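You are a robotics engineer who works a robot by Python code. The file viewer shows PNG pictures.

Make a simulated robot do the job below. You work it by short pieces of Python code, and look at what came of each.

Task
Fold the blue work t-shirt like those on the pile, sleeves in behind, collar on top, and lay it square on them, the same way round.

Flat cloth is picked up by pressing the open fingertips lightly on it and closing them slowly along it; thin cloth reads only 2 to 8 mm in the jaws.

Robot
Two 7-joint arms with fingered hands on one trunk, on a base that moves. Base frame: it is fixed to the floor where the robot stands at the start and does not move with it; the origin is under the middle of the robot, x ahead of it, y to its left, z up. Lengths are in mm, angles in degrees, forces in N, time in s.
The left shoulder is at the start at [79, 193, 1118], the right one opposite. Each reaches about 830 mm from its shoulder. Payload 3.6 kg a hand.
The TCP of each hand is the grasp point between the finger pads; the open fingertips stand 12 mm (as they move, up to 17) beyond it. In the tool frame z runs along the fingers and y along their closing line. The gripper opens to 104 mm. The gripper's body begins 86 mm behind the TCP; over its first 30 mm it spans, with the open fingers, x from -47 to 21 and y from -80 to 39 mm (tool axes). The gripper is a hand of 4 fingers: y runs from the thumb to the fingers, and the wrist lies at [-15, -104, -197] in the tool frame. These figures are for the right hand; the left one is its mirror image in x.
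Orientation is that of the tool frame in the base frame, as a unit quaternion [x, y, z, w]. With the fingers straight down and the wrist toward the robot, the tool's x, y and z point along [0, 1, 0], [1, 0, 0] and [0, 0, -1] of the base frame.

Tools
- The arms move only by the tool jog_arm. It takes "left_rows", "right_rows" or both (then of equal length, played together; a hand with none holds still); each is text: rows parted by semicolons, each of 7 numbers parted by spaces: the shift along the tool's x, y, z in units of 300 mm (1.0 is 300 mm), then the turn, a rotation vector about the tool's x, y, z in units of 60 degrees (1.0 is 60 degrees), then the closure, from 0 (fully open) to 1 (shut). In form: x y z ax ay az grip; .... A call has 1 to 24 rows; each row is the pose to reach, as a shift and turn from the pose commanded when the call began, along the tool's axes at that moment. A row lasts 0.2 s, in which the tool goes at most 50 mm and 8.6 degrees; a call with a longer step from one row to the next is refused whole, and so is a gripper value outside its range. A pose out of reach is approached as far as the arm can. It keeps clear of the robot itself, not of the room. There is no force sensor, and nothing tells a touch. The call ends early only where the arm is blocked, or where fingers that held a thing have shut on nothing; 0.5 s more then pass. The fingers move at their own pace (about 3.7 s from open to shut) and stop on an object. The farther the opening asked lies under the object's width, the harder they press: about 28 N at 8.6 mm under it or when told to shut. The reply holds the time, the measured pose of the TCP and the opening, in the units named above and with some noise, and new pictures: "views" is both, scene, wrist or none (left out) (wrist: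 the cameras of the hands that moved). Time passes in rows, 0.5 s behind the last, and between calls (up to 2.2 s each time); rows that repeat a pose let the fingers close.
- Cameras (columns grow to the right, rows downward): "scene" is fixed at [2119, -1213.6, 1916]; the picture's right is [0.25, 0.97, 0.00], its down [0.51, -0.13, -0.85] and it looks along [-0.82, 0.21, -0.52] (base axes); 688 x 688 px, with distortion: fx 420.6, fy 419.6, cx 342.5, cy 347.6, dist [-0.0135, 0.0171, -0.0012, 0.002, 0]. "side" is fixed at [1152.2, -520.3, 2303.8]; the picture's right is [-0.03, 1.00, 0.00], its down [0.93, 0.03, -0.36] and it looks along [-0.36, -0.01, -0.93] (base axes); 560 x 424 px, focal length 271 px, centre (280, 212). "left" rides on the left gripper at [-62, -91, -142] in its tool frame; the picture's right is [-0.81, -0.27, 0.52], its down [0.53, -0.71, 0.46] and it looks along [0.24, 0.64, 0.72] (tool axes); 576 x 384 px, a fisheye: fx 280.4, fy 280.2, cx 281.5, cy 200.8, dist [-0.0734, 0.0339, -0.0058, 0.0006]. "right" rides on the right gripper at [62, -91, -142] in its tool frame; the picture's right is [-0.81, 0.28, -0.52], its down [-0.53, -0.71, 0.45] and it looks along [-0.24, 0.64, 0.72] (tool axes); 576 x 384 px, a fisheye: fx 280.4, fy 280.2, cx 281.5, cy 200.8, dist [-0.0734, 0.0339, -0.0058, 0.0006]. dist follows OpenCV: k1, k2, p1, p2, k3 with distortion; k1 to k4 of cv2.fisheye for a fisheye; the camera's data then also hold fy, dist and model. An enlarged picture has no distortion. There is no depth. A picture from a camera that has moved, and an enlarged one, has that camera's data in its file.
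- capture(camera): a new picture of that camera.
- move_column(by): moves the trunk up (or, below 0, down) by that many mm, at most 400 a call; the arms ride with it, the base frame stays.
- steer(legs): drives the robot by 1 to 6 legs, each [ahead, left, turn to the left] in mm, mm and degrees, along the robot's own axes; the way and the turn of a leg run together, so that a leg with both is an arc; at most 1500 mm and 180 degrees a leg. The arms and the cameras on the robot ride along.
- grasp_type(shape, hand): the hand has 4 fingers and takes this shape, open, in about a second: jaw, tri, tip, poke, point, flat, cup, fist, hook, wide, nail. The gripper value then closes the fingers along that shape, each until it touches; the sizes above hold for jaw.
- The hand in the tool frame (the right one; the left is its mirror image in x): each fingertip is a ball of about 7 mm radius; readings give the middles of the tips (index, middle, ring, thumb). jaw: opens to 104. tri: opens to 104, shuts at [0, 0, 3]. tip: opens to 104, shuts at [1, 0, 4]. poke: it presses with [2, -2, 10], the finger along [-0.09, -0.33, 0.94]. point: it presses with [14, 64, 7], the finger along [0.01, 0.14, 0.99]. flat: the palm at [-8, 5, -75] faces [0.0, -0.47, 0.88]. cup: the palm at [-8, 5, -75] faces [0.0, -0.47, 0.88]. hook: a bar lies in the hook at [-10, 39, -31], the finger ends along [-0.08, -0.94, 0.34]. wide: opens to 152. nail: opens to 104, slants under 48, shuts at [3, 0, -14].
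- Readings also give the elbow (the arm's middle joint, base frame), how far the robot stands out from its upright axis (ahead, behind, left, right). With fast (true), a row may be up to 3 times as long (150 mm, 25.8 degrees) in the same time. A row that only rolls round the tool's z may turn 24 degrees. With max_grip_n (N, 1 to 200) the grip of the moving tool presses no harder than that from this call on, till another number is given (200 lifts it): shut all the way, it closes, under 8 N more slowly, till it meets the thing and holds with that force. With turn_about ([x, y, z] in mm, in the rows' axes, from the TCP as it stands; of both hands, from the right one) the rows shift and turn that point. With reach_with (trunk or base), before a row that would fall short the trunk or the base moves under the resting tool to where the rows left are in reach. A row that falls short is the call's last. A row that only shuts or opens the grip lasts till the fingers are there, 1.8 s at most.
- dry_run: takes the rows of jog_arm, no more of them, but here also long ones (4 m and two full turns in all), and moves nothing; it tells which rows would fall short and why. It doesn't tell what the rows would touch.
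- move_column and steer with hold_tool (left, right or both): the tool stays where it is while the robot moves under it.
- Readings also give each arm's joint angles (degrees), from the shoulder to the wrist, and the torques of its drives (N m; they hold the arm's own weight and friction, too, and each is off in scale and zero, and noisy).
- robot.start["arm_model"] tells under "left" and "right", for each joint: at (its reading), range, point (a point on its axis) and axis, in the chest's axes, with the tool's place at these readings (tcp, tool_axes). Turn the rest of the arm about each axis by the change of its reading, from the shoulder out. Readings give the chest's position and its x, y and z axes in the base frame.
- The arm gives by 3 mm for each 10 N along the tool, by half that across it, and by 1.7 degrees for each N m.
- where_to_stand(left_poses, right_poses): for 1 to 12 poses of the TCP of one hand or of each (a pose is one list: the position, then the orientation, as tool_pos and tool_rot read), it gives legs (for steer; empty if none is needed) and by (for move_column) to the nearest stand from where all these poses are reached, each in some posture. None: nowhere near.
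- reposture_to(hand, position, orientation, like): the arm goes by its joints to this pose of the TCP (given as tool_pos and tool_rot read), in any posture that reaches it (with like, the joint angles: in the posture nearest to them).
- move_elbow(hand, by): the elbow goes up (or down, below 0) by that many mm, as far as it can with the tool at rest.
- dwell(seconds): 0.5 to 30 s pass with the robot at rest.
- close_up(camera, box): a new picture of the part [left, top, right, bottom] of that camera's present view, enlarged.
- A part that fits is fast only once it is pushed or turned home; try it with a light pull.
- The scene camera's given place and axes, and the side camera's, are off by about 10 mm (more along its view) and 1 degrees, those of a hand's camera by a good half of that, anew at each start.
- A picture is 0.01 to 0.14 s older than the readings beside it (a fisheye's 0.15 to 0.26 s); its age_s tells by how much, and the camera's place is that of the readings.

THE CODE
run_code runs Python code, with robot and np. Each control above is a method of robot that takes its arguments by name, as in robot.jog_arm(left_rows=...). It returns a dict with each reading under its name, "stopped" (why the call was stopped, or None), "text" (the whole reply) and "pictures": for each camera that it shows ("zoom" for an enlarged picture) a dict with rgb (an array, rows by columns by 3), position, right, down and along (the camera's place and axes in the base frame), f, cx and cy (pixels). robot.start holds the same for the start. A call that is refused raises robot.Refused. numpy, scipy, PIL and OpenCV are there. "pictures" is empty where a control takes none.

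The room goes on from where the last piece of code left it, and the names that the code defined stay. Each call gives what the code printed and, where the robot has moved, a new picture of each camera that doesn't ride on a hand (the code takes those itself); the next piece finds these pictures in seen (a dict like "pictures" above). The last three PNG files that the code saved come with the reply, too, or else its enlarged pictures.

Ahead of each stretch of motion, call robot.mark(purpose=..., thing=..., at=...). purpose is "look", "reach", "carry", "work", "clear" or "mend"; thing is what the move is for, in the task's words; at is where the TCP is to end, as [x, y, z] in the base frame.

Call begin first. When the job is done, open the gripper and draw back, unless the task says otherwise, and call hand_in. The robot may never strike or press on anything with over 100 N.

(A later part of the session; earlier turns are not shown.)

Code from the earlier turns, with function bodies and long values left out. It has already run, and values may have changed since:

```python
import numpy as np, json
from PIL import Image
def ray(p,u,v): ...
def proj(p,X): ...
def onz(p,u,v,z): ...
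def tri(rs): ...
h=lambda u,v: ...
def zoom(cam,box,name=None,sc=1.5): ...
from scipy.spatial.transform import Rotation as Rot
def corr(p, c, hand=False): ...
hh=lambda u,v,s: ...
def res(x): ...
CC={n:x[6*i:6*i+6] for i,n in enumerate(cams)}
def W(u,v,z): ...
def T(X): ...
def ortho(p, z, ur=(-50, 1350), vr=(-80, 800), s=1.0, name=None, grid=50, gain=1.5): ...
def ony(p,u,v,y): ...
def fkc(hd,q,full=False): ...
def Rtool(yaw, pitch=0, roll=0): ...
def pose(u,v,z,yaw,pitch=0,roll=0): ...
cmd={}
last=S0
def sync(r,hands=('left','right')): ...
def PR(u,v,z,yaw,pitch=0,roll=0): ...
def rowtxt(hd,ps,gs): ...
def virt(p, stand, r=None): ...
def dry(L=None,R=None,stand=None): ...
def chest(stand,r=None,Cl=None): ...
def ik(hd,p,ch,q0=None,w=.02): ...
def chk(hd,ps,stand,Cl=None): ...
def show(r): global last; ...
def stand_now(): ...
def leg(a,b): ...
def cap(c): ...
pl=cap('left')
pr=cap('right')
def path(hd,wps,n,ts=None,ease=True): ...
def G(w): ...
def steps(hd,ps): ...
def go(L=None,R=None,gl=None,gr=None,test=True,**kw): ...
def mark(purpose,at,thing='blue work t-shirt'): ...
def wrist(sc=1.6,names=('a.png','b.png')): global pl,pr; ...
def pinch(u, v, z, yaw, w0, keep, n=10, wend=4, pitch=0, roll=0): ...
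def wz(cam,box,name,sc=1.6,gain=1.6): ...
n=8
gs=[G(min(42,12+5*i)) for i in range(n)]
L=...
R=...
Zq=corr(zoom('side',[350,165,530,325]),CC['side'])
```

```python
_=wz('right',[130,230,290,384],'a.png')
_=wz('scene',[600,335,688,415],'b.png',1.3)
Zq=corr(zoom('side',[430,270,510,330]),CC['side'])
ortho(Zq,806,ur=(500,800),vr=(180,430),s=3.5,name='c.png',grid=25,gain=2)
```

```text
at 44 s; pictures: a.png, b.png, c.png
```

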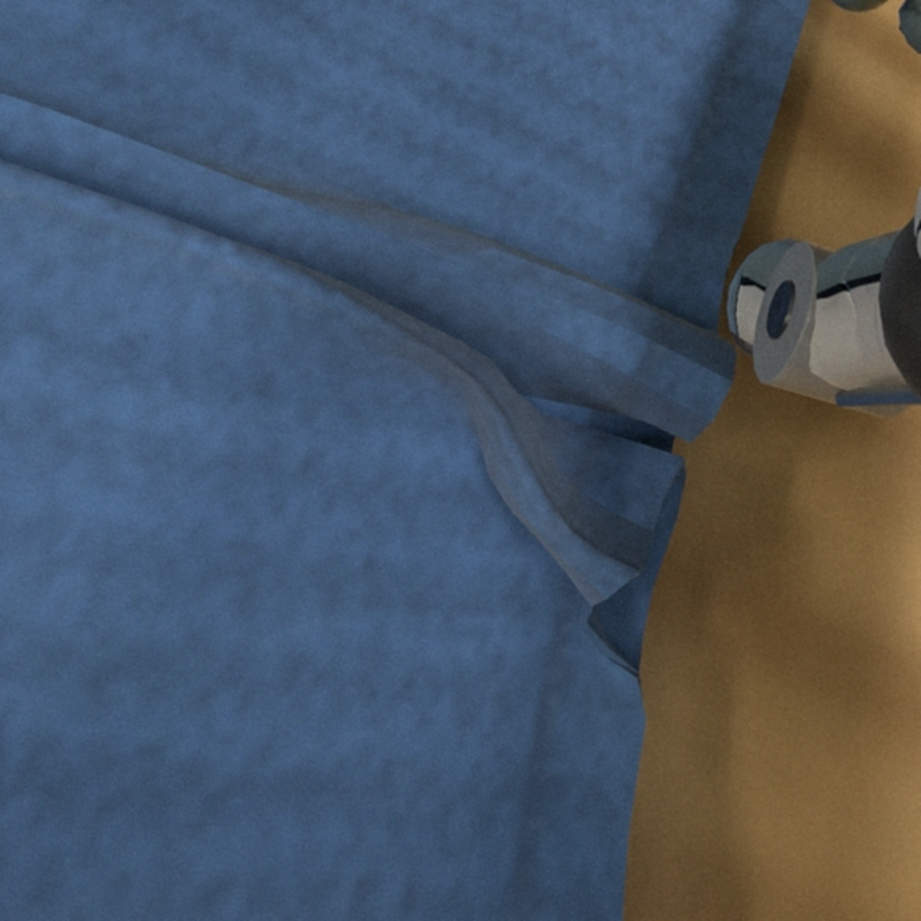

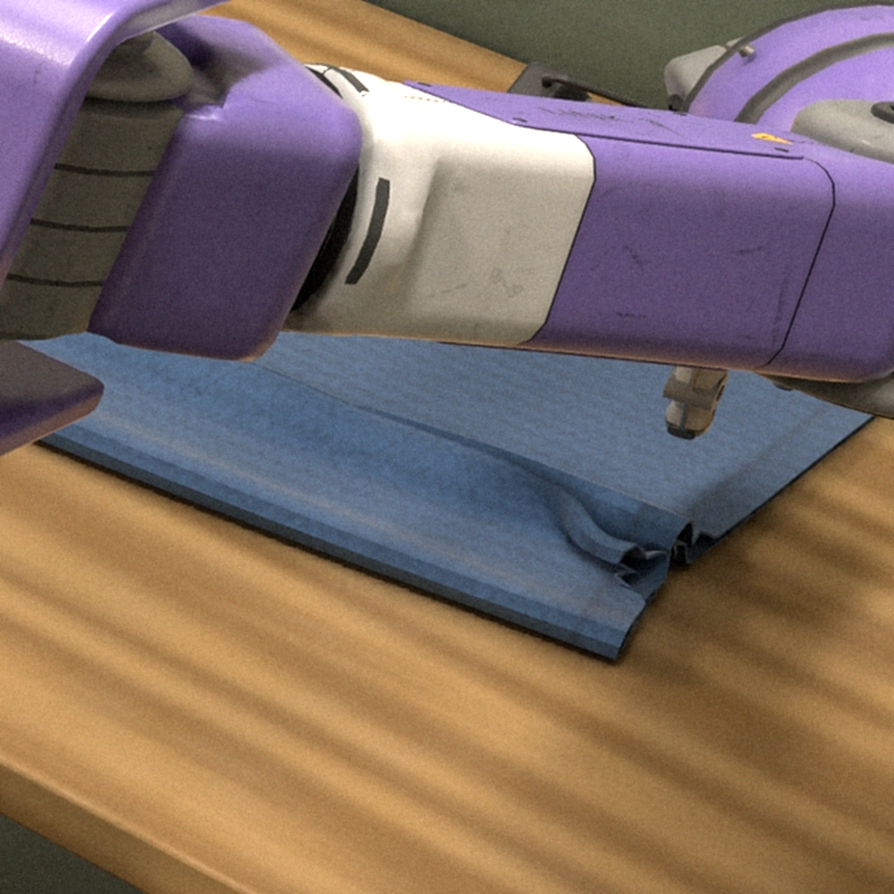

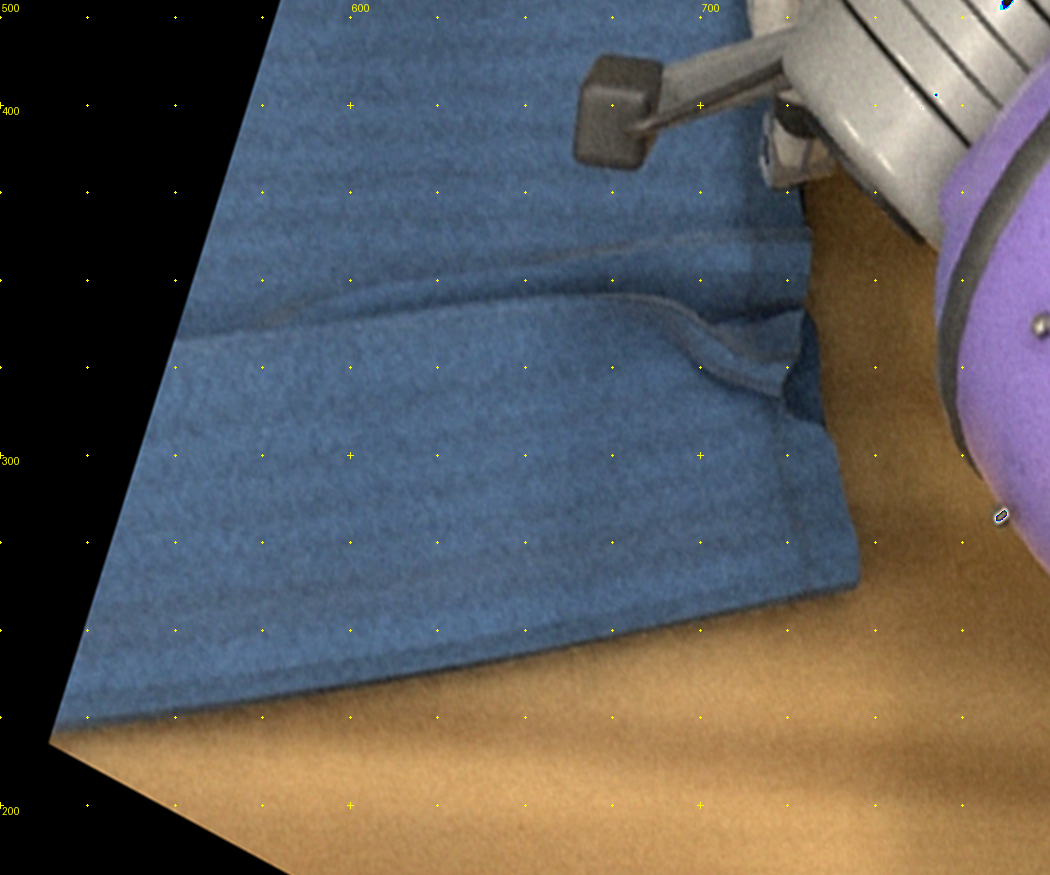

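```python
mark('mend',(707,207,821))
R=path('right',[PR(712,275,860,90,-10),PR(712,257,821,90,-15)],8,ts=[.6,1])
cm=cmd['right'];cmd['right']=R[-1];R+=[R[-1]]+path('right',[PR(707,207,821,90,-15)],8);cmd['right']=cm
r=go(None,R)
Zq=corr(zoom('side',[350,165,530,325]),CC['side'])
ortho(Zq,805,ur=(0,800),vr=(100,760),s=1.3,name='c.png',grid=50)
_=wz('scene',[600,335,688,415],'b.png',1.3)
_=wz('right',[100,100,384,384],'a.png')
```

```text
t 47.8 stopped None stand [ 471.7 -346.6] 91.0 chest [ 470.4 -297.5 1196.8] pitch 26.5 [-421.0, 115.0] [820.0, 260.0, 360.0, 490.0]
  left [185.2 414.9 885.9] off [ 0.2 -0.1  0.9] 0.2deg w 39.5 q [ 81.  21. -26.  48.  30. -44.   4.] elb [ 173.  -29. 1038.]
     tips [[191.1, 443.0, 889.9], [174.0, 442.4, 890.1], [158.7, 442.4, 893.8], [186.1, 388.1, 875.2]] tq [16.88, 2.42, 3.22, 6.05, 0.0, 0.83, 0.05]
  right [707.5 207.2 822.2] off [0.5 0.2 1.2] 0.1deg w 42.0 q [ 109.   51. -106.   92. -115.   53. -127.] elb [ 884.  -56. 1151.]
     tips [[701.2, 234.4, 811.4], [718.2, 233.3, 810.9], [735.3, 234.9, 814.9], [707.4, 178.6, 826.8]] tq [17.9, 0.48, 4.65, 0.81, -0.05, 0.0, -0.15]
at 48 s; pictures: scene, side, c.png, b.png, a.png
```

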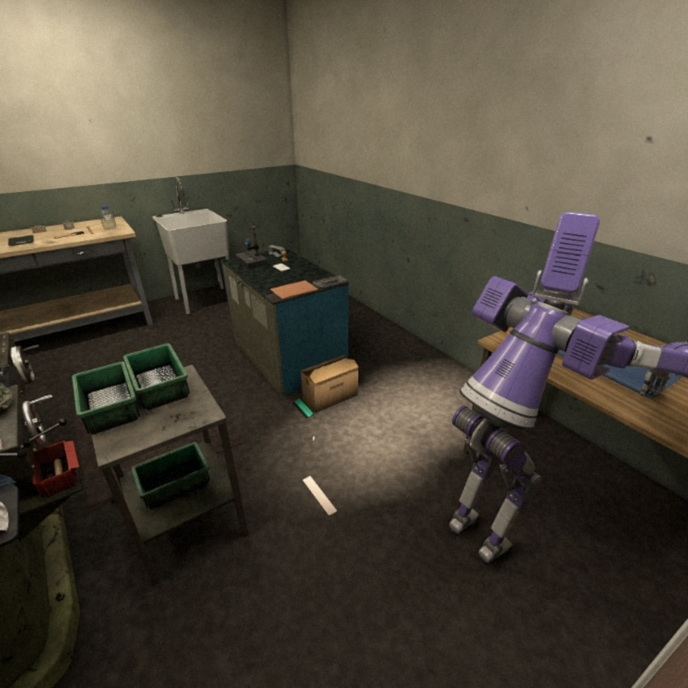

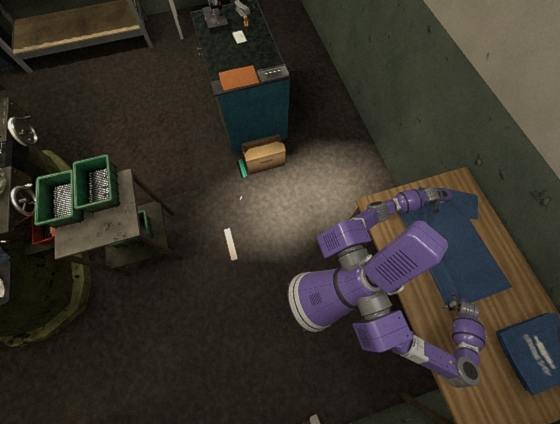

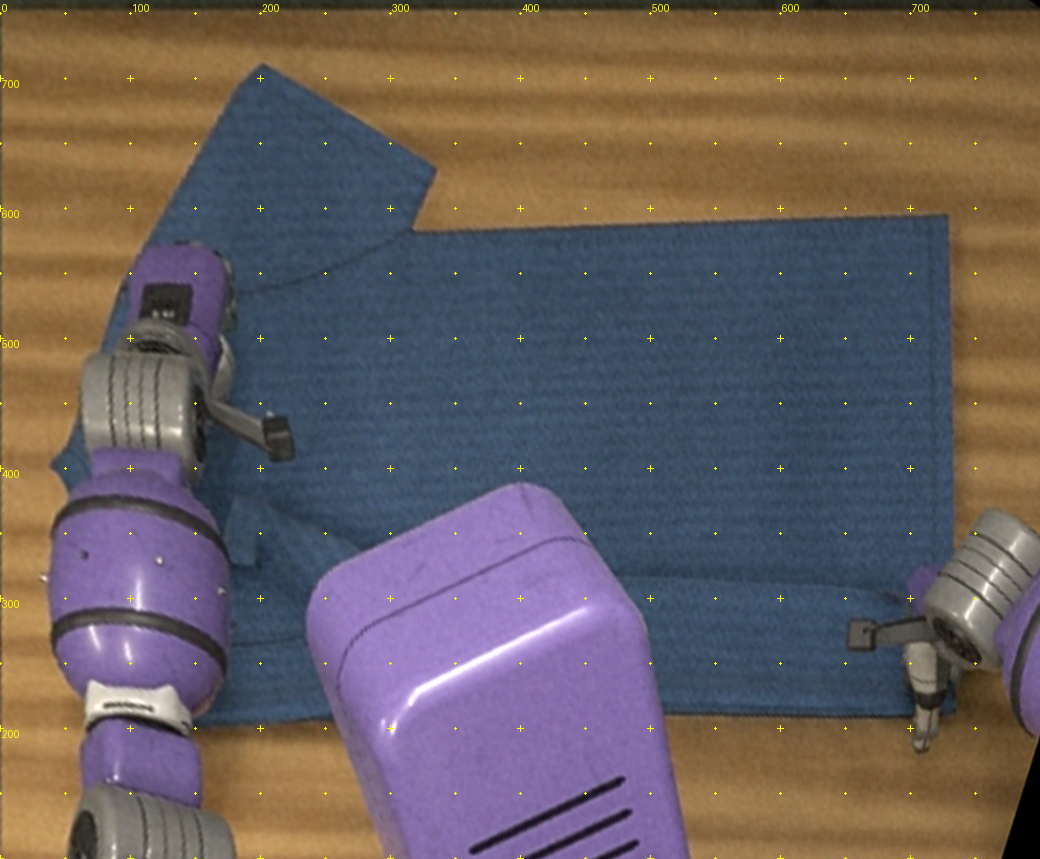

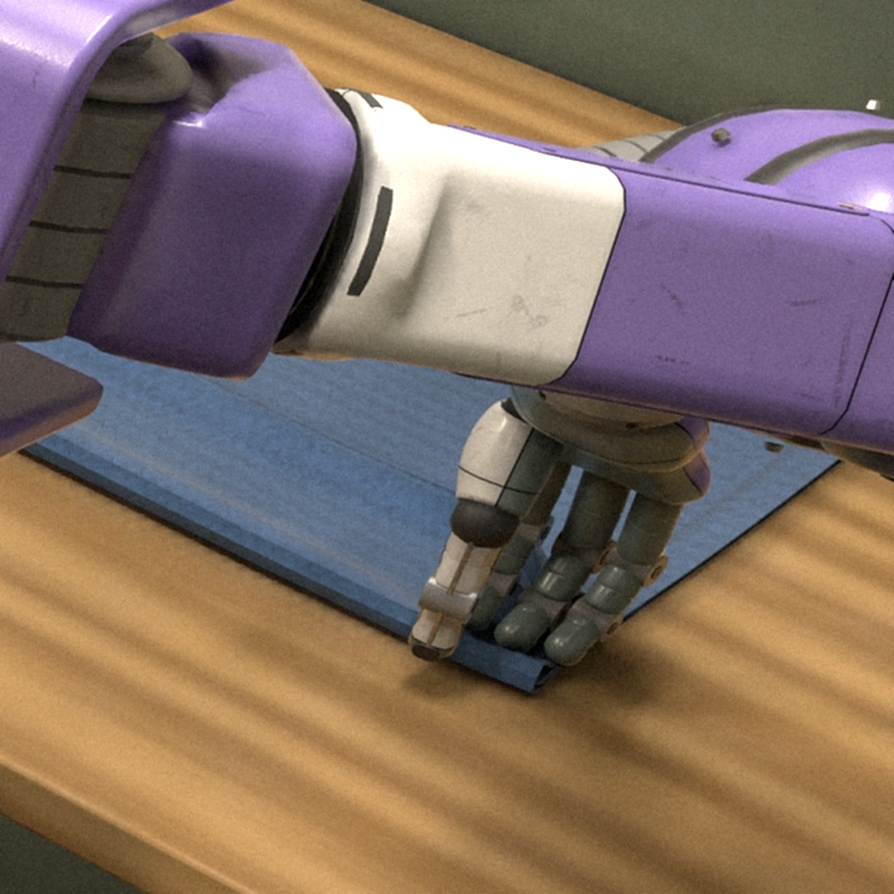

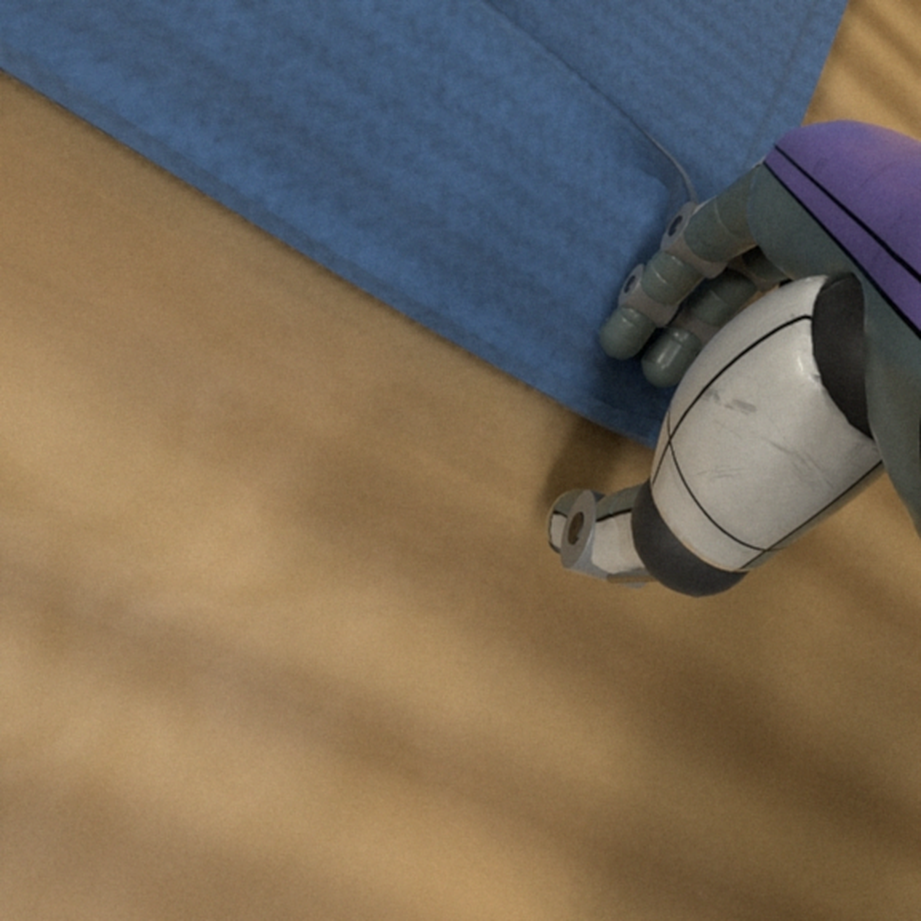

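```python
FL=[PR(197,659,860,90),PR(197,659,809,90),PR(197,625,809,90),PR(190,473,935,90,12),PR(186,330,840,90,25)]
FR=[PR(703,562,860,90),PR(703,562,809,90),PR(703,538,809,90),PR(706,483,860,90,12),PR(707,435,832,90,25)]
for st in[(440,-100,80),(460,-100,78),(470,-95,82)]:
    print(st);chk('left',FL,st);chk('right',FR,st);print(dry(FL,[PR(705,500,890,90)]+FR,stand=st)[:420])
```

```text
(440, -100, 80)
l [197. 659. 860.] err 0 [ 80.  19.  -1.  45.  15. -63.  -3.] elbow [ 203.  267. 1036.]
l [197. 659. 809.] err 0 [ 80.  18.   1.  35.  14. -53.  -6.] elbow [ 212.  268. 1035.]
l [197. 625. 809.] err 0 [ 68.  20.  -0.  56.  16. -62.  -1.] elbow [195. 232. 989.]
l [190. 473. 935.] err 0 [ 37.  35.   7. 120.  25. -82.  19.] elbow [ 94. 104. 945.]
l [186. 330. 840.] err 0 [ -4.   5.  25. 136.  23. -47.  -6.] elbow [ 201. -128.  908.]
r [703. 562. 860.] err 0 [ 78.  15. -32.  61.  28. -66.  10.] elbow [ 750.  173. 1018.]
r [703. 562. 809.] err 0 [ 75.  11. -28.  55.  24. -59.   6.] elbow [ 731.  168. 1001.]
r [703. 538. 809.] err 0 [ 70.  15. -30.  65.  25. -63.  10.] elbow [748. 147. 985.]
r [706. 483. 860.] err 0 [ 60.  32. -35.  97.  24. -61.  27.] elbow [820.  74. 972.]
r [707. 435. 832.] err 0 [ 40.  36. -29. 108.   7. -45.  36.] elbow [826. -12. 941.]
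Traceback (most recent call last):
  File "code27", line 5, in <module>
    print(st);chk('left',FL,st);chk('right',FR,st);print(dry(FL,[PR(705,500,890,90)]+FR,stand=st)[:420])
                                                         ~~~^^^^^^^^^^^^^^^^^^^^^^^^^^^^^^^^^^^^^
  File "code9", line 26, in dry
    return robot.dry_run(**kw)['text']
           ~~~~~~~~~~~~~^^^^^^
Refused: give rows for one hand, or as many for the one as for the other
at 48 s; pictures: none, as the robot has not moved
```

```python
for st in[(450,-105,80),(470,-100,80),(470,-95,83)]:
    print(st);chk('left',FL[1:2]+FL[-1:],st);chk('right',FR[1:2]+FR[-1:],st);print(dry(FL[:1]+FL,[PR(705,500,890,90)]+FR,stand=st)[:420])
```

```text
(450, -105, 80)
l [197. 659. 809.] err 0 [ 83.  18.   1.  28.  14. -50.  -9.] elbow [ 220.  271. 1051.]
l [186. 330. 840.] err 0 [ -3.   6.  26. 135.  24. -47.  -6.] elbow [ 203. -128.  907.]
r [703. 562. 809.] err 0 [ 76.  11. -30.  53.  25. -58.   8.] elbow [ 737.  169. 1006.]
r [707. 435. 832.] err 0 [ 40.  34. -29. 107.   6. -46.  35.] elbow [826. -11. 935.]
right hand would fall short: row 6 (row 6: joint 5 at its end (1 is at the shoulder); short by 33.0 mm and 8.0 degrees; another posture of the arm reaches the last pose; with reach_with the robot looks for a place from which the rows are in reach)
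left fingertips at the last pose, as now bent (base frame): [[575.0, 24.0, 848.0], [560.0, 16.0, 848.0], [547.0, 7.0, 852.0], [596.0, -24.0, 825.0]]
right fingertips at the
(470, -100, 80)
l [197. 659. 809.] err 0 [ 82.  20.   2.  30.  16. -51. -11.] elbow [ 229.  272. 1047.]
l [186. 330. 840.] err 0 [ -5.   8.  30. 134.  30. -46.  -8.] elbow [ 211. -128.  913.]
r [703. 562. 809.] err 0 [ 74.   9. -30.  56.  22. -60.  10.] elbow [749. 170. 998.]
r [707. 435. 832.] err 0 [ 39.  30. -28. 109.   3. -48.  33.] elbow [826.  -9. 922.]
right hand would fall short: row 6 (row 6: joint 5 at its end (1 is at the shoulder); short by 37.0 mm and 9.0 degrees; another posture of the arm reaches the last pose; with reach_with the robot looks for a place from which the rows are in reach)
left fingertips at the last pose, as now bent (base frame): [[560.0, 10.0, 848.0], [545.0, 1.0, 848.0], [532.0, -7.0, 852.0], [581.0, -38.0, 825.0]]
right fingertips at the
(470, -95, 83)
l [197. 659. 809.] err 0 [ 85.  17.   1.  26.  14. -49. -12.] elbow [ 229.  273. 1057.]
l [186. 330. 840.] err 0 [ -4.   9.  26. 134.  28. -47.  -7.] elbow [ 208. -128.  910.]
r [703. 562. 809.] err 0 [ 71.  14. -28.  63.  22. -63.  12.] elbow [757. 172. 986.]
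r [707. 435. 832.] err 0 [ 34.  33. -25. 112.   3. -48.  35.] elbow [833.  -7. 925.]
right hand would fall short: row 6 (row 6: joint 5 at its end (1 is at the shoulder); short by 40.0 mm and 10.0 degrees; another posture of the arm reaches the last pose; with reach_with the robot looks for a place from which the rows are in reach)
left fingertips at the last pose, as now bent (base frame): [[576.0, 30.0, 848.0], [561.0, 22.0, 848.0], [547.0, 14.0, 852.0], [595.0, -19.0, 825.0]]
right fingertips at t
at 48 s; pictures: scene, side
```

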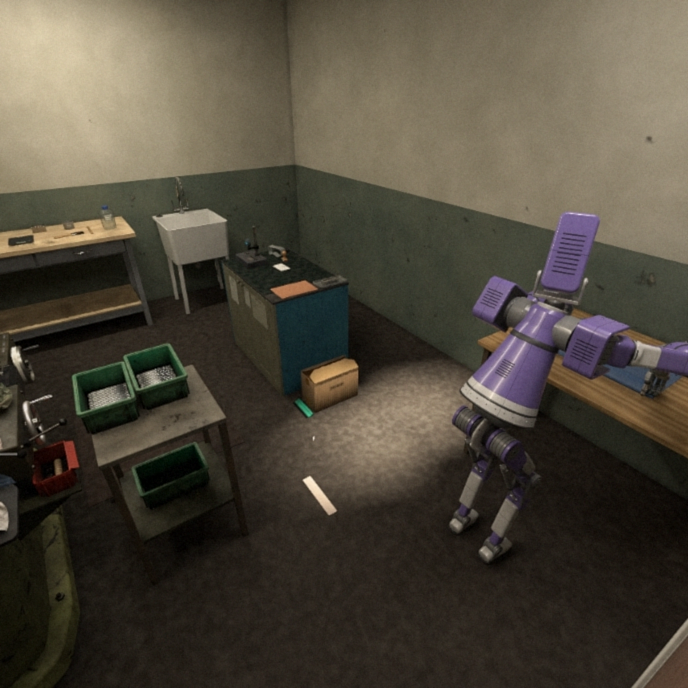

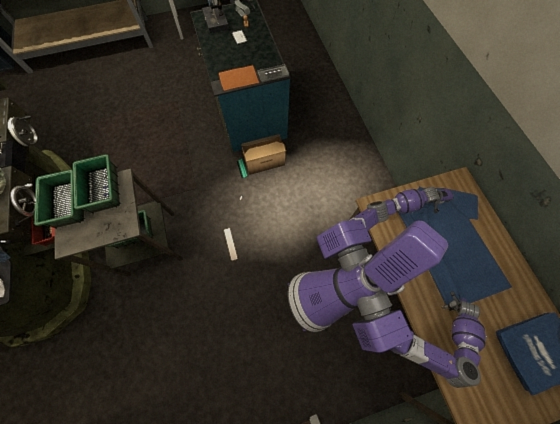

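```python
ST=(450,-100,80)
hl=virt(PR(197,655,870,90),ST);hr=virt(PR(703,560,900,90),ST)
print(T(hl[0]),T(hr[0]))
ch=chest(stand_now())
up=PR(712,225,910,90,-5)
q0,e0,_=ik('right',up,ch,last['right_joint angles']);q1,e1,el=ik('right',hr,ch,[75,25,-25,65,28,-70,15])
print(q0,e0,q1,e1,el)
hp=np.array([[0,60,11],[0,-60,11],[62,-91,-142],[-47,74,-60],[-15,-104,-197]])
for s in np.linspace(0,1,11):
    P,R,pts,_=fkc('right',q0+s*(q1-q0),True)
    X=np.array([T(ch[0]+ch[1]@(P+R@a)) for a in hp]);print(round(s,1),T(ch[0]+ch[1]@P),'minz',X[:,2].min().round(),'elbow',T(ch[0]+ch[1]@pts[3]))
```

```text
[ 78.8 346.  870. ] [593.6 349.6 900. ]
[ 116.2   57.7 -102.9  101.6 -119.7   56.7 -123.6] 0.003323849773771283 [ 79.9  15.  -31.1  66.3  27.7 -72.8  12. ] 0.001446956395889537 [ 723.1  -14.  1026. ]
0.0 [712.  225.1 910. ] minz 894.0 elbow [ 906.8  -79.2 1180.6]
0.1 [601.5 244.6 950. ] minz 931.0 elbow [ 891.2  -61.7 1170.9]
0.2 [ 516.8  266.9 1025.1] minz 989.0 elbow [ 874.5  -46.4 1159.1]
0.3 [ 475.6  297.2 1116.7] minz 1032.0 elbow [ 857.1  -33.3 1145.5]
0.4 [ 483.4  337.3 1197.5] minz 1091.0 elbow [ 838.9  -22.7 1130.5]
0.5 [ 530.1  383.4 1240.8] minz 1153.0 elbow [ 820.2  -14.7 1114.3]
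0.6 [ 593.1  425.5 1230.7] minz 1134.0 elbow [ 801.1   -9.3 1097.2]
0.7 [ 645.3  450.6 1168.4] minz 1084.0 elbow [ 781.8   -6.6 1079.6]
0.8 [ 665.4  447.5 1073.1] minz 1051.0 elbow [ 762.3   -6.5 1061.6]
0.9 [645.6 412.1 974.1] minz 951.0 elbow [ 742.7   -8.9 1043.7]
1.0 [593.6 349.7 900. ] minz 889.0 elbow [ 723.1  -14.  1026. ]
at 48 s; pictures: none, as the robot has not moved
```

```python
mark('reach',(197,659,810))
L=path('left',[hl],7);R=path('right',[PR(708,208,850,90,-13),up],7)
r=go(L,R,G(66),G(46))
r=robot.reposture_to(hand='right',position=[float(a) for a in hr[0]],orientation=[float(a) for a in Rot.from_matrix(hr[1]).as_quat()],like=[float(a) for a in q1])
sync(r,['right']);show(r)
lg=leg(stand_now(),ST);print(lg)
r=robot.steer(legs=[lg]);sync(r);show(r)
wrist(1.8)
ortho(pl,802,ur=(50,450),vr=(480,780),s=2.5,name='a.png',grid=25)
ortho(pr,802,ur=(450,850),vr=(380,720),s=2.5,name='b.png',grid=25)
```

```text
t 49.8 stopped None stand [ 471.7 -346.6] 91.0 chest [ 470.5 -297.9 1198.6] pitch 26.3 [-421.0, 115.0] [770.0, 260.0, 430.0, 510.0]
  left [ 78.6 346.7 870.7] off [-0.1  0.7  0.7] 0.2deg w 67.2 q [ 81.  29. -23.  47.  32. -61.   6.] elb [ 130.  -44. 1053.]
     tips [[77.2, 386.4, 867.0], [60.1, 383.7, 867.5], [44.1, 381.2, 870.9], [86.5, 306.5, 867.8]] tq [15.51, 3.69, 3.07, 5.57, 0.08, 0.54, 0.01]
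  right [712.9 224.6 910.5] off [ 0.9 -0.4  0.5] 0.3deg w 44.5 q [ 116.   58. -104.  102. -120.   56. -123.] elb [ 907.  -79. 1183.]
     tips [[705.2, 253.9, 902.5], [724.1, 253.7, 904.8], [741.4, 255.5, 907.6], [712.9, 195.1, 910.7]] tq [19.27, -0.61, 5.99, 0.28, -0.48, -0.5, -0.14]
t 54.5 stopped None stand [ 471.7 -346.6] 91.0 chest [ 470.6 -297.4 1197.1] pitch 26.4 [-421.0, 115.0] [770.0, 260.0, 430.0, 330.0]
  left [ 79.7 346.2 870.5] off [1.  0.2 0.5] 0.3deg w 67.2 q [ 82.  30. -25.  48.  34. -61.   7.] elb [ 126.  -45. 1053.]
     tips [[78.4, 386.0, 866.8], [61.2, 383.2, 867.3], [45.3, 380.8, 870.7], [87.5, 306.0, 867.6]] tq [16.3, 4.42, 3.58, 5.59, 0.05, 0.68, 0.02]
  right [593.7 349.7 899.8] off [0. 0. 0.] 0.0deg w 44.5 q [ 80.  15. -30.  66.  27. -73.  12.] elb [ 721.  -14. 1025.]
     tips [[580.2, 377.6, 894.4], [598.9, 380.9, 896.7], [615.5, 385.8, 899.7], [600.2, 319.9, 896.2]] tq [25.26, 0.03, 2.98, 5.51, -0.09, 0.93, -0.12]
[244.53730580981855, 40.92910047873734, -11.040000000000006]
t 56.7 stopped None stand [449.8 -99.2] 80.0 chest [ 457.3  -49.8 1197.1] pitch 26.5 [-421.0, 116.0] [770.0, 260.0, 430.0, 330.0]
  left [197.6 657.  870.2] off [0. 0. 0.] 0.0deg w 67.2 q [ 82.  30. -25.  48.  34. -61.   7.] elb [ 168.  264. 1053.]
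     tips [[204.0, 696.3, 866.5], [186.6, 696.9, 867.0], [170.5, 697.6, 870.4], [197.4, 616.1, 867.3]] tq [16.14, 4.01, 3.56, 5.26, 0.02, 0.66, 0.02]
  right [702.5 561.4 899.7] off [0. 0. 0.] 0.0deg w 44.5 q [ 80.  15. -30.  66.  27. -73.  12.] elb [ 758.  179. 1025.]
     tips [[694.6, 591.3, 894.3], [713.5, 591.1, 896.6], [730.8, 592.7, 899.6], [703.2, 530.9, 896.1]] tq [24.87, 0.49, 2.84, 5.51, -0.09, 0.85, -0.1]
at 57 s; pictures: scene, side, a.png, b.png
```

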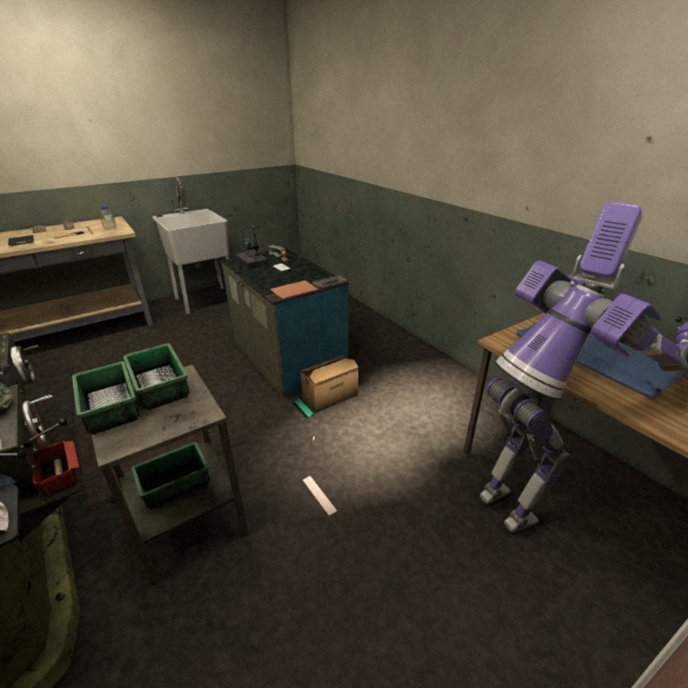

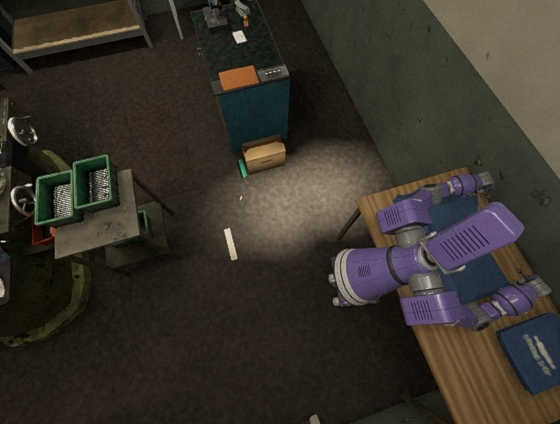

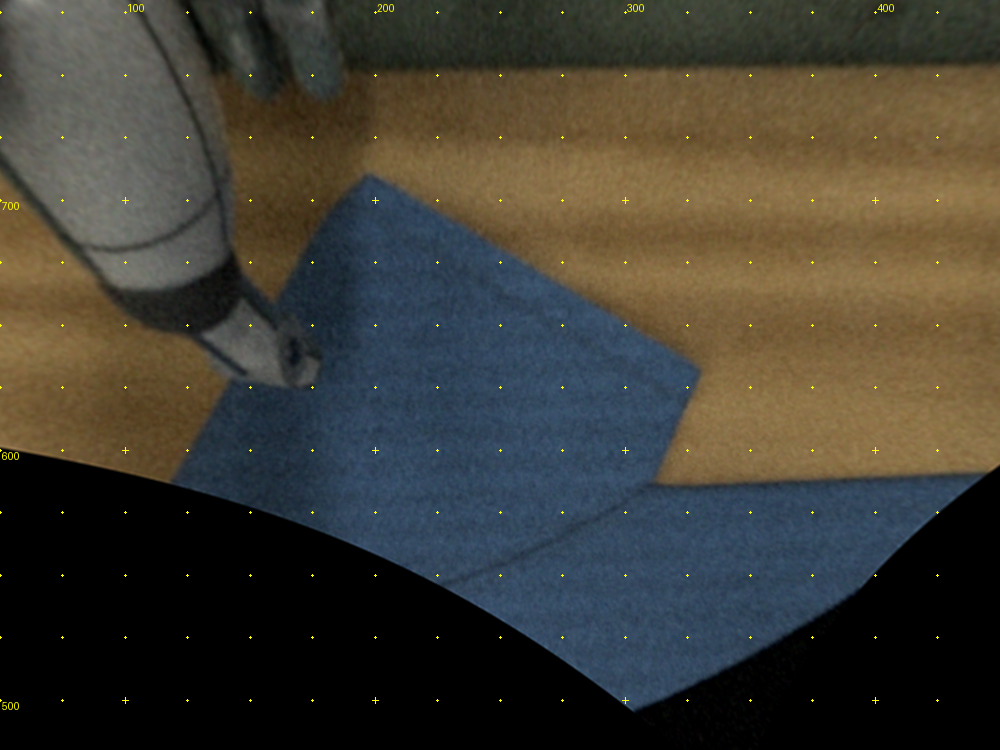

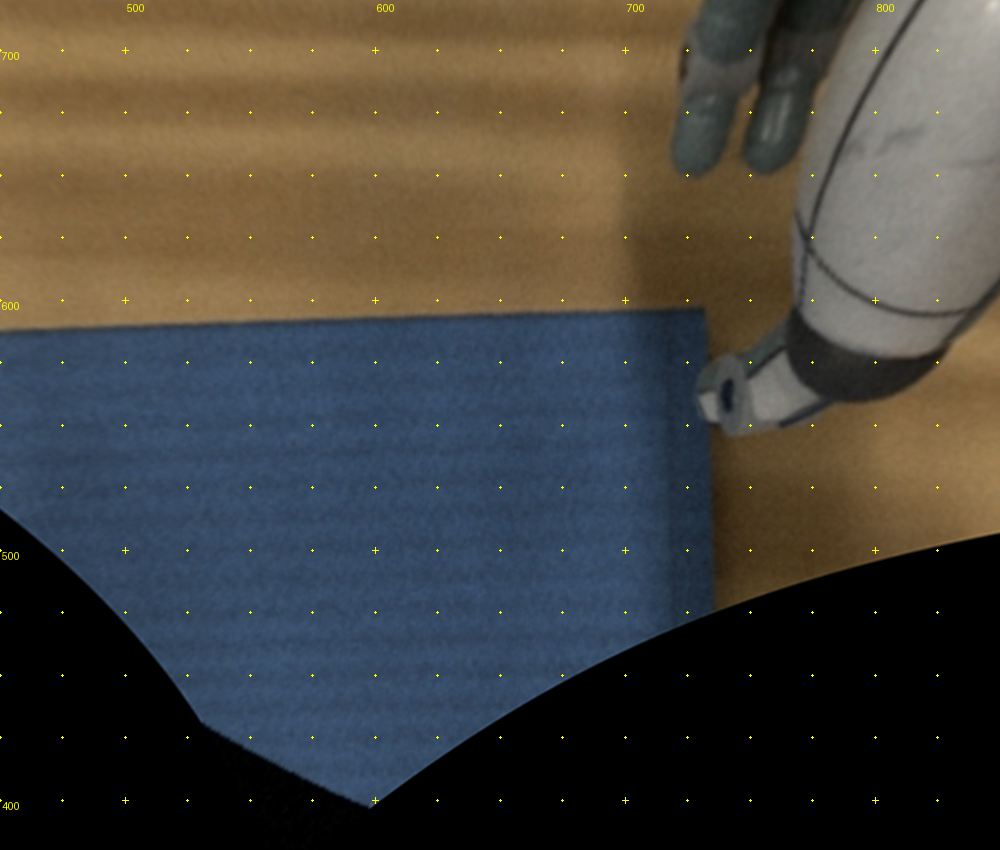

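```python
L=path('left',[PR(200,658,809.5,90)],7);R=path('right',[PR(707,563,810,90)],7)
r=go(L,R)
mark('work',(200,625,810))
L,gl=pinch(200,658,809.5,90,66,-1.1,n=12,wend=6);R,gr=pinch(707,563,810,90,46,-1.1,n=12)
r=go(L[1:],R[1:],gl[1:],gr[1:],max_grip_n=15)
_=wz('left',[180,150,420,384],'a.png');_=wz('right',[160,150,380,370],'b.png')
```

```text
t 58.6 stopped None stand [449.7 -98.8] 80.0 chest [ 457.1  -50.3 1197.2] pitch 26.4 [-421.0, 116.0] [770.0, 260.0, 420.0, 320.0]
  left [200.  657.5 810.6] off [-0.  -0.5  1.1] 0.3deg w 67.2 q [ 81.  26. -25.  37.  33. -51.   4.] elb [ 188.  266. 1044.]
     tips [[205.9, 696.8, 806.8], [188.5, 697.2, 807.3], [172.4, 697.7, 810.8], [200.3, 616.6, 807.8]] tq [15.77, 3.61, 2.52, 5.7, 0.02, 0.6, 0.07]
  right [706.9 562.9 812.7] off [-0.1 -0.1  2.7] 0.2deg w 45.8 q [ 75.  12. -31.  56.  26. -59.   8.] elb [ 744.  170. 1004.]
     tips [[701.3, 592.5, 809.3], [718.0, 592.5, 809.7], [735.3, 594.1, 812.6], [707.3, 532.7, 809.6]] tq [20.46, -0.05, 1.65, 4.27, -0.11, 0.46, -0.18]
t 62.1 stopped None stand [449.7 -98.8] 80.0 chest [ 457.1  -50.3 1197.2] pitch 26.4 [-421.0, 116.0] [730.0, 260.0, 430.0, 330.0]
  left [200.3 624.7 810.5] off [ 0.3 -0.3  1. ] 0.2deg w 10.0 q [ 71.  32. -24.  56.  32. -57.  12.] elb [ 155.  233. 1012.]
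     tips [[206.4, 637.5, 806.4], [189.3, 635.1, 807.3], [171.7, 632.6, 810.7], [202.7, 621.6, 810.5]] tq [13.4, 5.13, 3.67, 4.85, 0.09, 0.42, 0.0]
  right [707.  540.2 812.5] off [-0.   0.3  2.5] 0.3deg w 6.8 q [ 70.  15. -30.  65.  25. -63.  11.] elb [757. 149. 986.]
     tips [[700.8, 551.5, 808.8], [717.9, 550.2, 809.4], [735.2, 546.2, 812.5], [706.7, 536.5, 811.8]] tq [18.86, 0.51, 1.83, 4.24, -0.03, 0.06, -0.15]
at 62 s; pictures: scene, side, a.png, b.png
```

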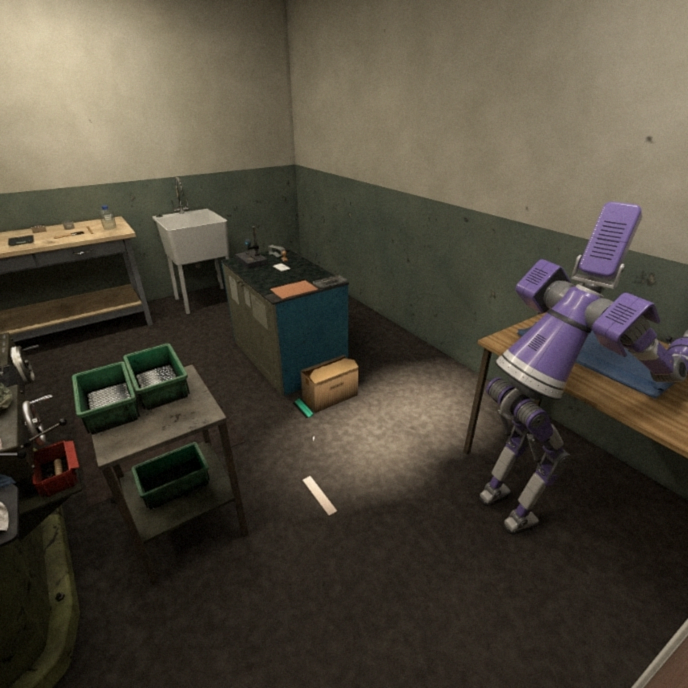

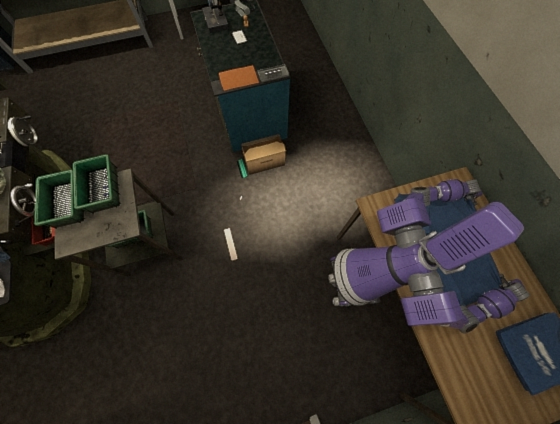

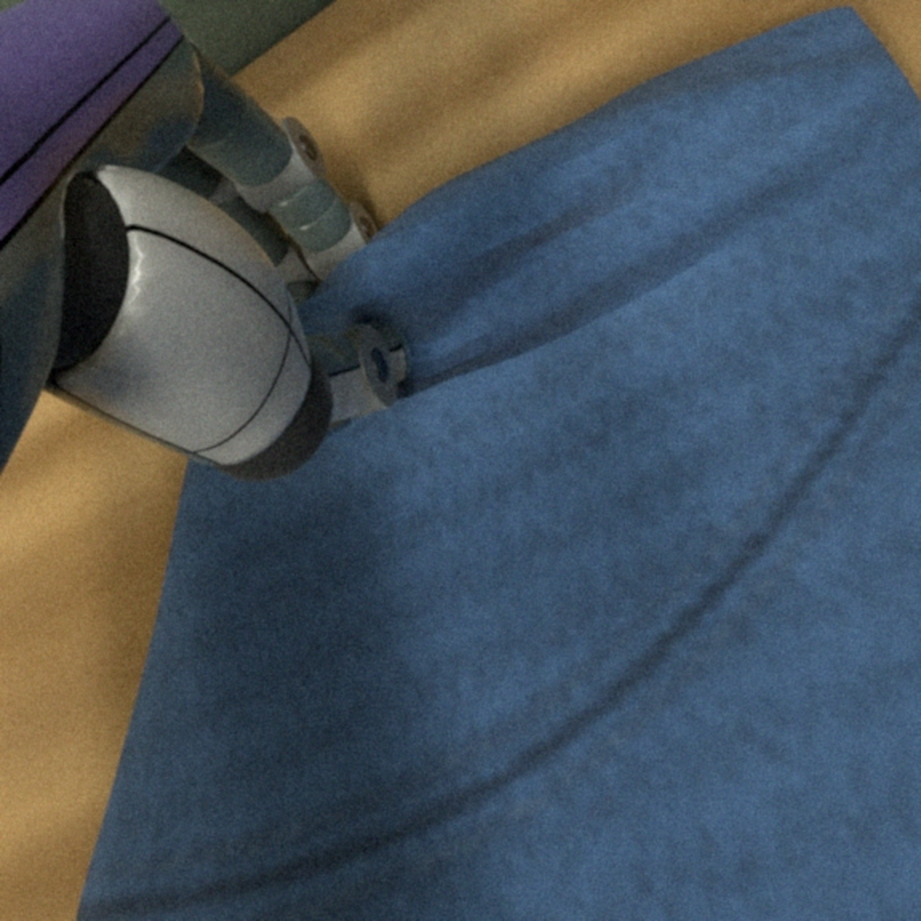

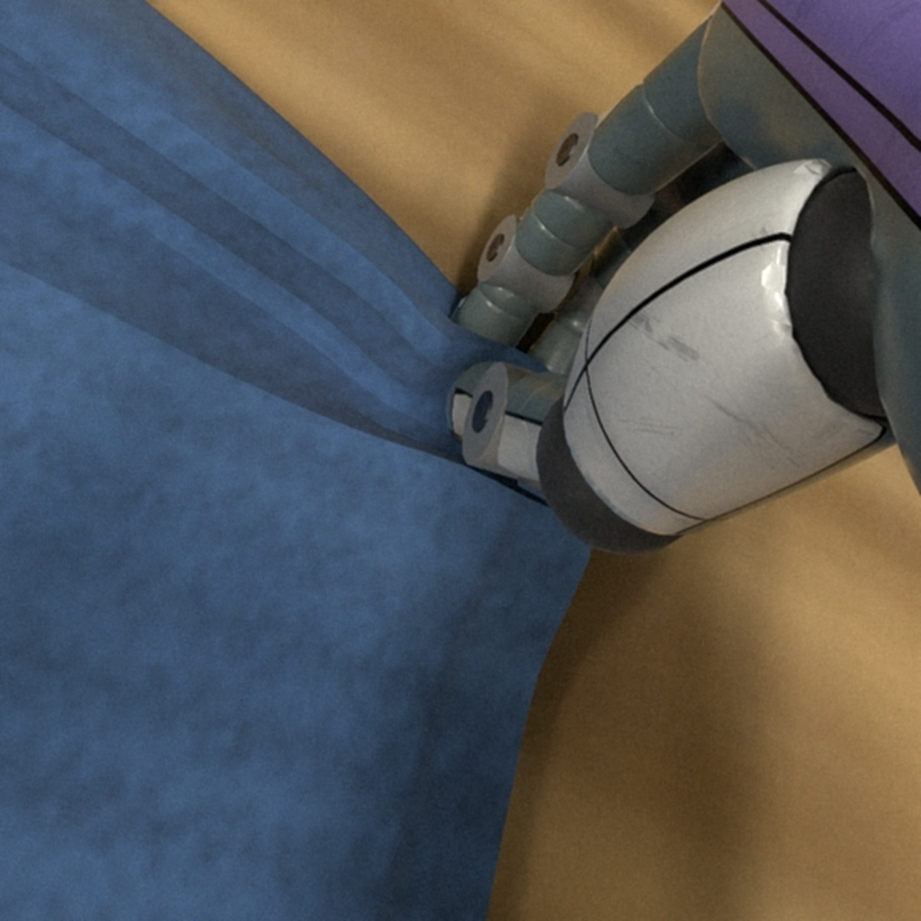

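```python
mark('work',(195,322,845))
ts=[.12,.3,.52,.76,1]
L=path('left',[PR(200,618,850,90,1),PR(198,570,912,90,5),PR(196,475,942,90,12),PR(195,385,912,90,19),PR(195,325,848,90,25)],22,ts=ts)
R=path('right',[PR(708,538,828,90,1),PR(709,520,853,90,6),PR(711,485,868,90,14),PR(712,448,858,90,23),PR(712,424,836,90,30)],22,ts=ts)
r=go(L,R)
wrist(1.8)
a=ortho(pl,806,ur=(0,450),vr=(250,600),s=1.5,grid=25);b=ortho(pr,806,ur=(350,800),vr=(250,600),s=1.5,grid=25)
im=Image.new('RGB',(a.width+b.width,a.height));im.paste(a,(0,0));im.paste(b,(a.width,0));im.save('c.png')
```

```text
t 67.2 stopped None stand [449.7 -98.8] 80.0 chest [ 457.1  -49.9 1197.5] pitch 26.4 [-421.0, 116.0] [590.0, 260.0, 440.0, 410.0]
  left [196.  324.9 848.4] off [ 1.  -0.1  0.4] 0.4deg w 10.0 q [-16.  33.  15. 139.  -0. -42.  40.] elb [  72. -120.  979.]
     tips [[202.0, 338.2, 850.0], [186.3, 336.0, 850.3], [167.4, 332.0, 851.9], [198.4, 322.1, 847.1]] tq [0.09, 5.39, 4.34, 5.85, -0.29, 0.6, 0.02]
  right [712.1 423.6 836.2] off [ 0.1 -0.4  0.2] 0.2deg w 5.5 q [ 30.  29. -19. 111.   4. -40.  26.] elb [798. -43. 913.]
     tips [[704.7, 434.7, 838.1], [723.0, 433.8, 838.5], [739.5, 428.1, 839.0], [711.8, 420.7, 833.7]] tq [11.49, 2.78, 3.43, 6.52, -0.49, 1.27, -0.14]
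at 68 s; pictures: scene, side, a.png, b.png, c.png
```

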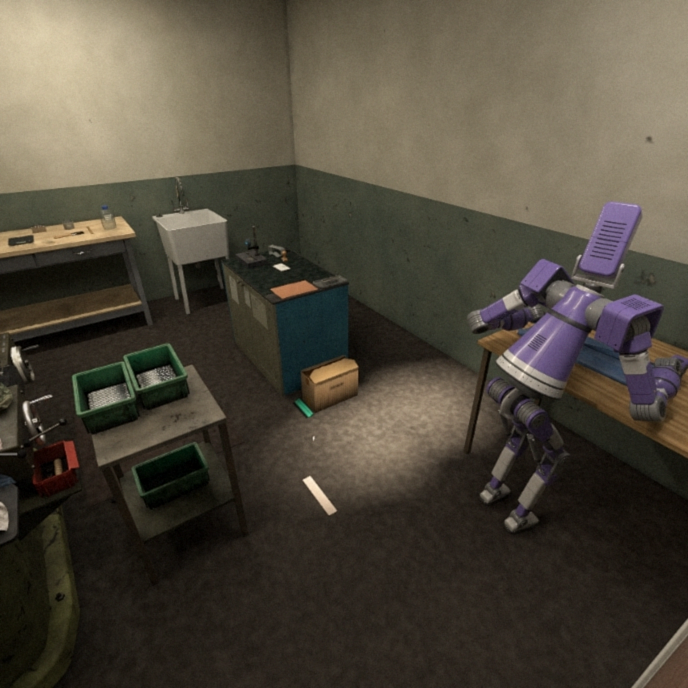

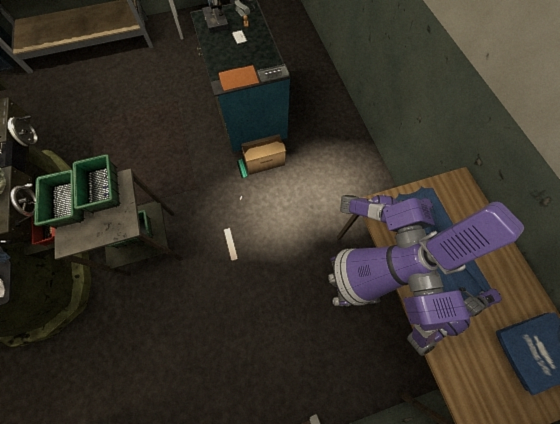

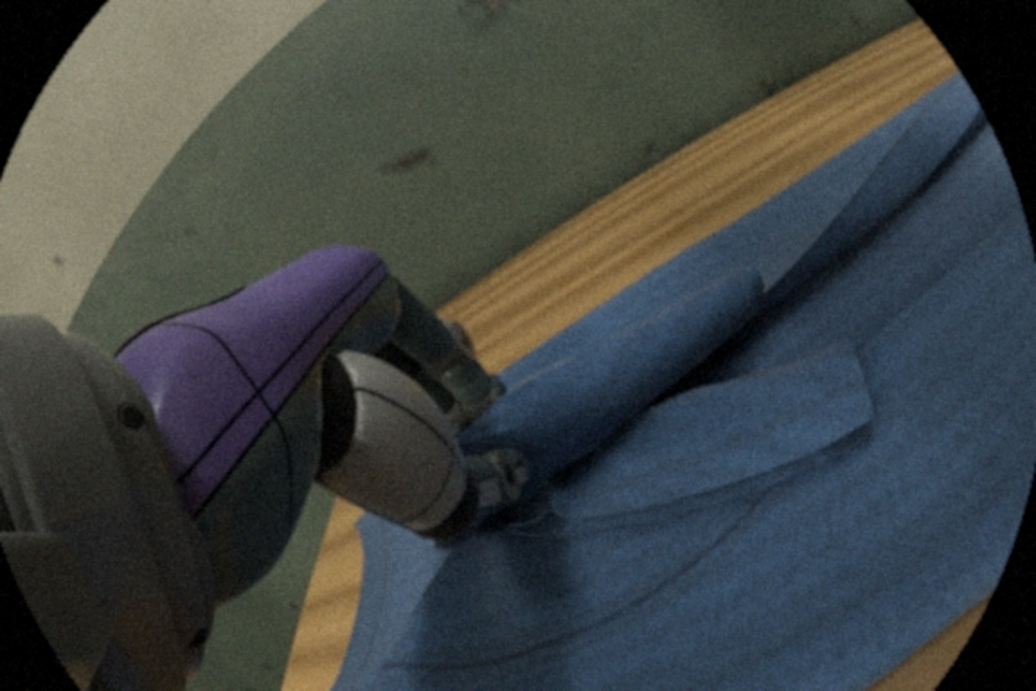

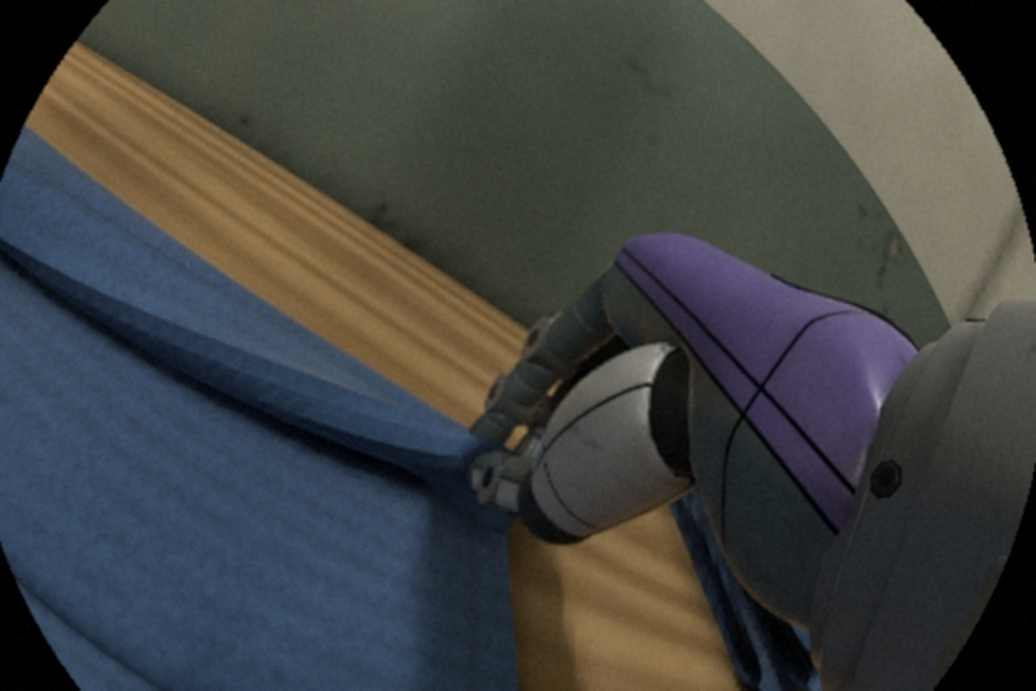

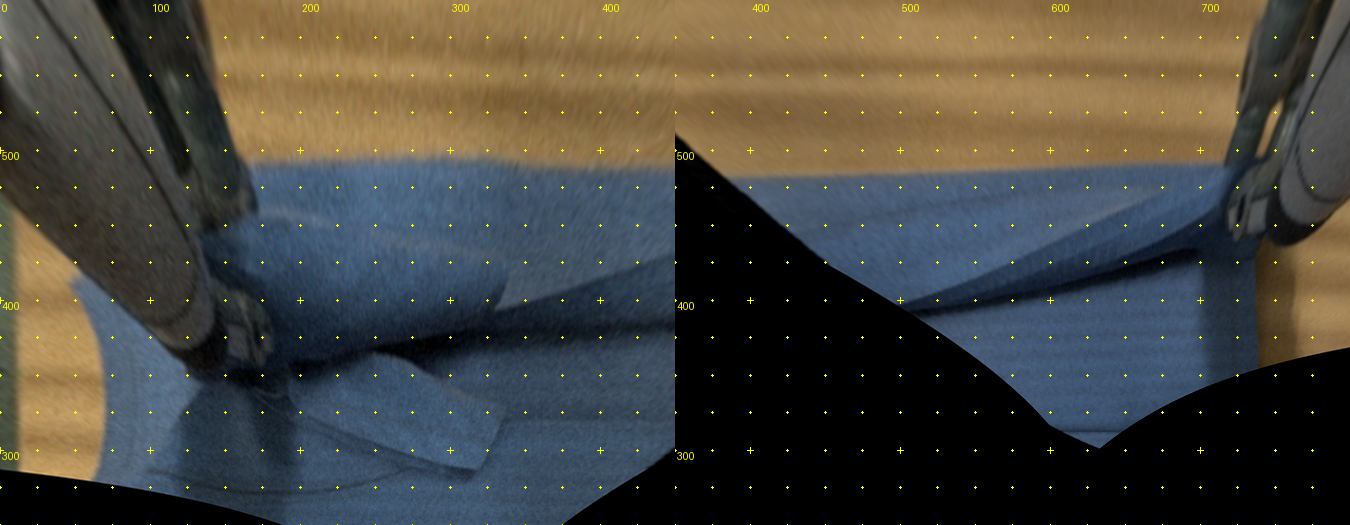

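```python
Zq=corr(zoom('side',[370,170,520,320]),CC['side'])
ortho(Zq,806,ur=(0,800),vr=(150,650),s=1.6,name='c.png',grid=25)
a=ortho(pl,811,ur=(0,450),vr=(250,600),s=1.5,grid=25);b=ortho(pr,811,ur=(350,800),vr=(250,600),s=1.5,grid=25)
im=Image.new('RGB',(a.width+b.width,a.height));im.paste(a,(0,0));im.paste(b,(a.width,0));im.save('a.png')
```

```text
at 68 s; pictures: c.png, a.png
```

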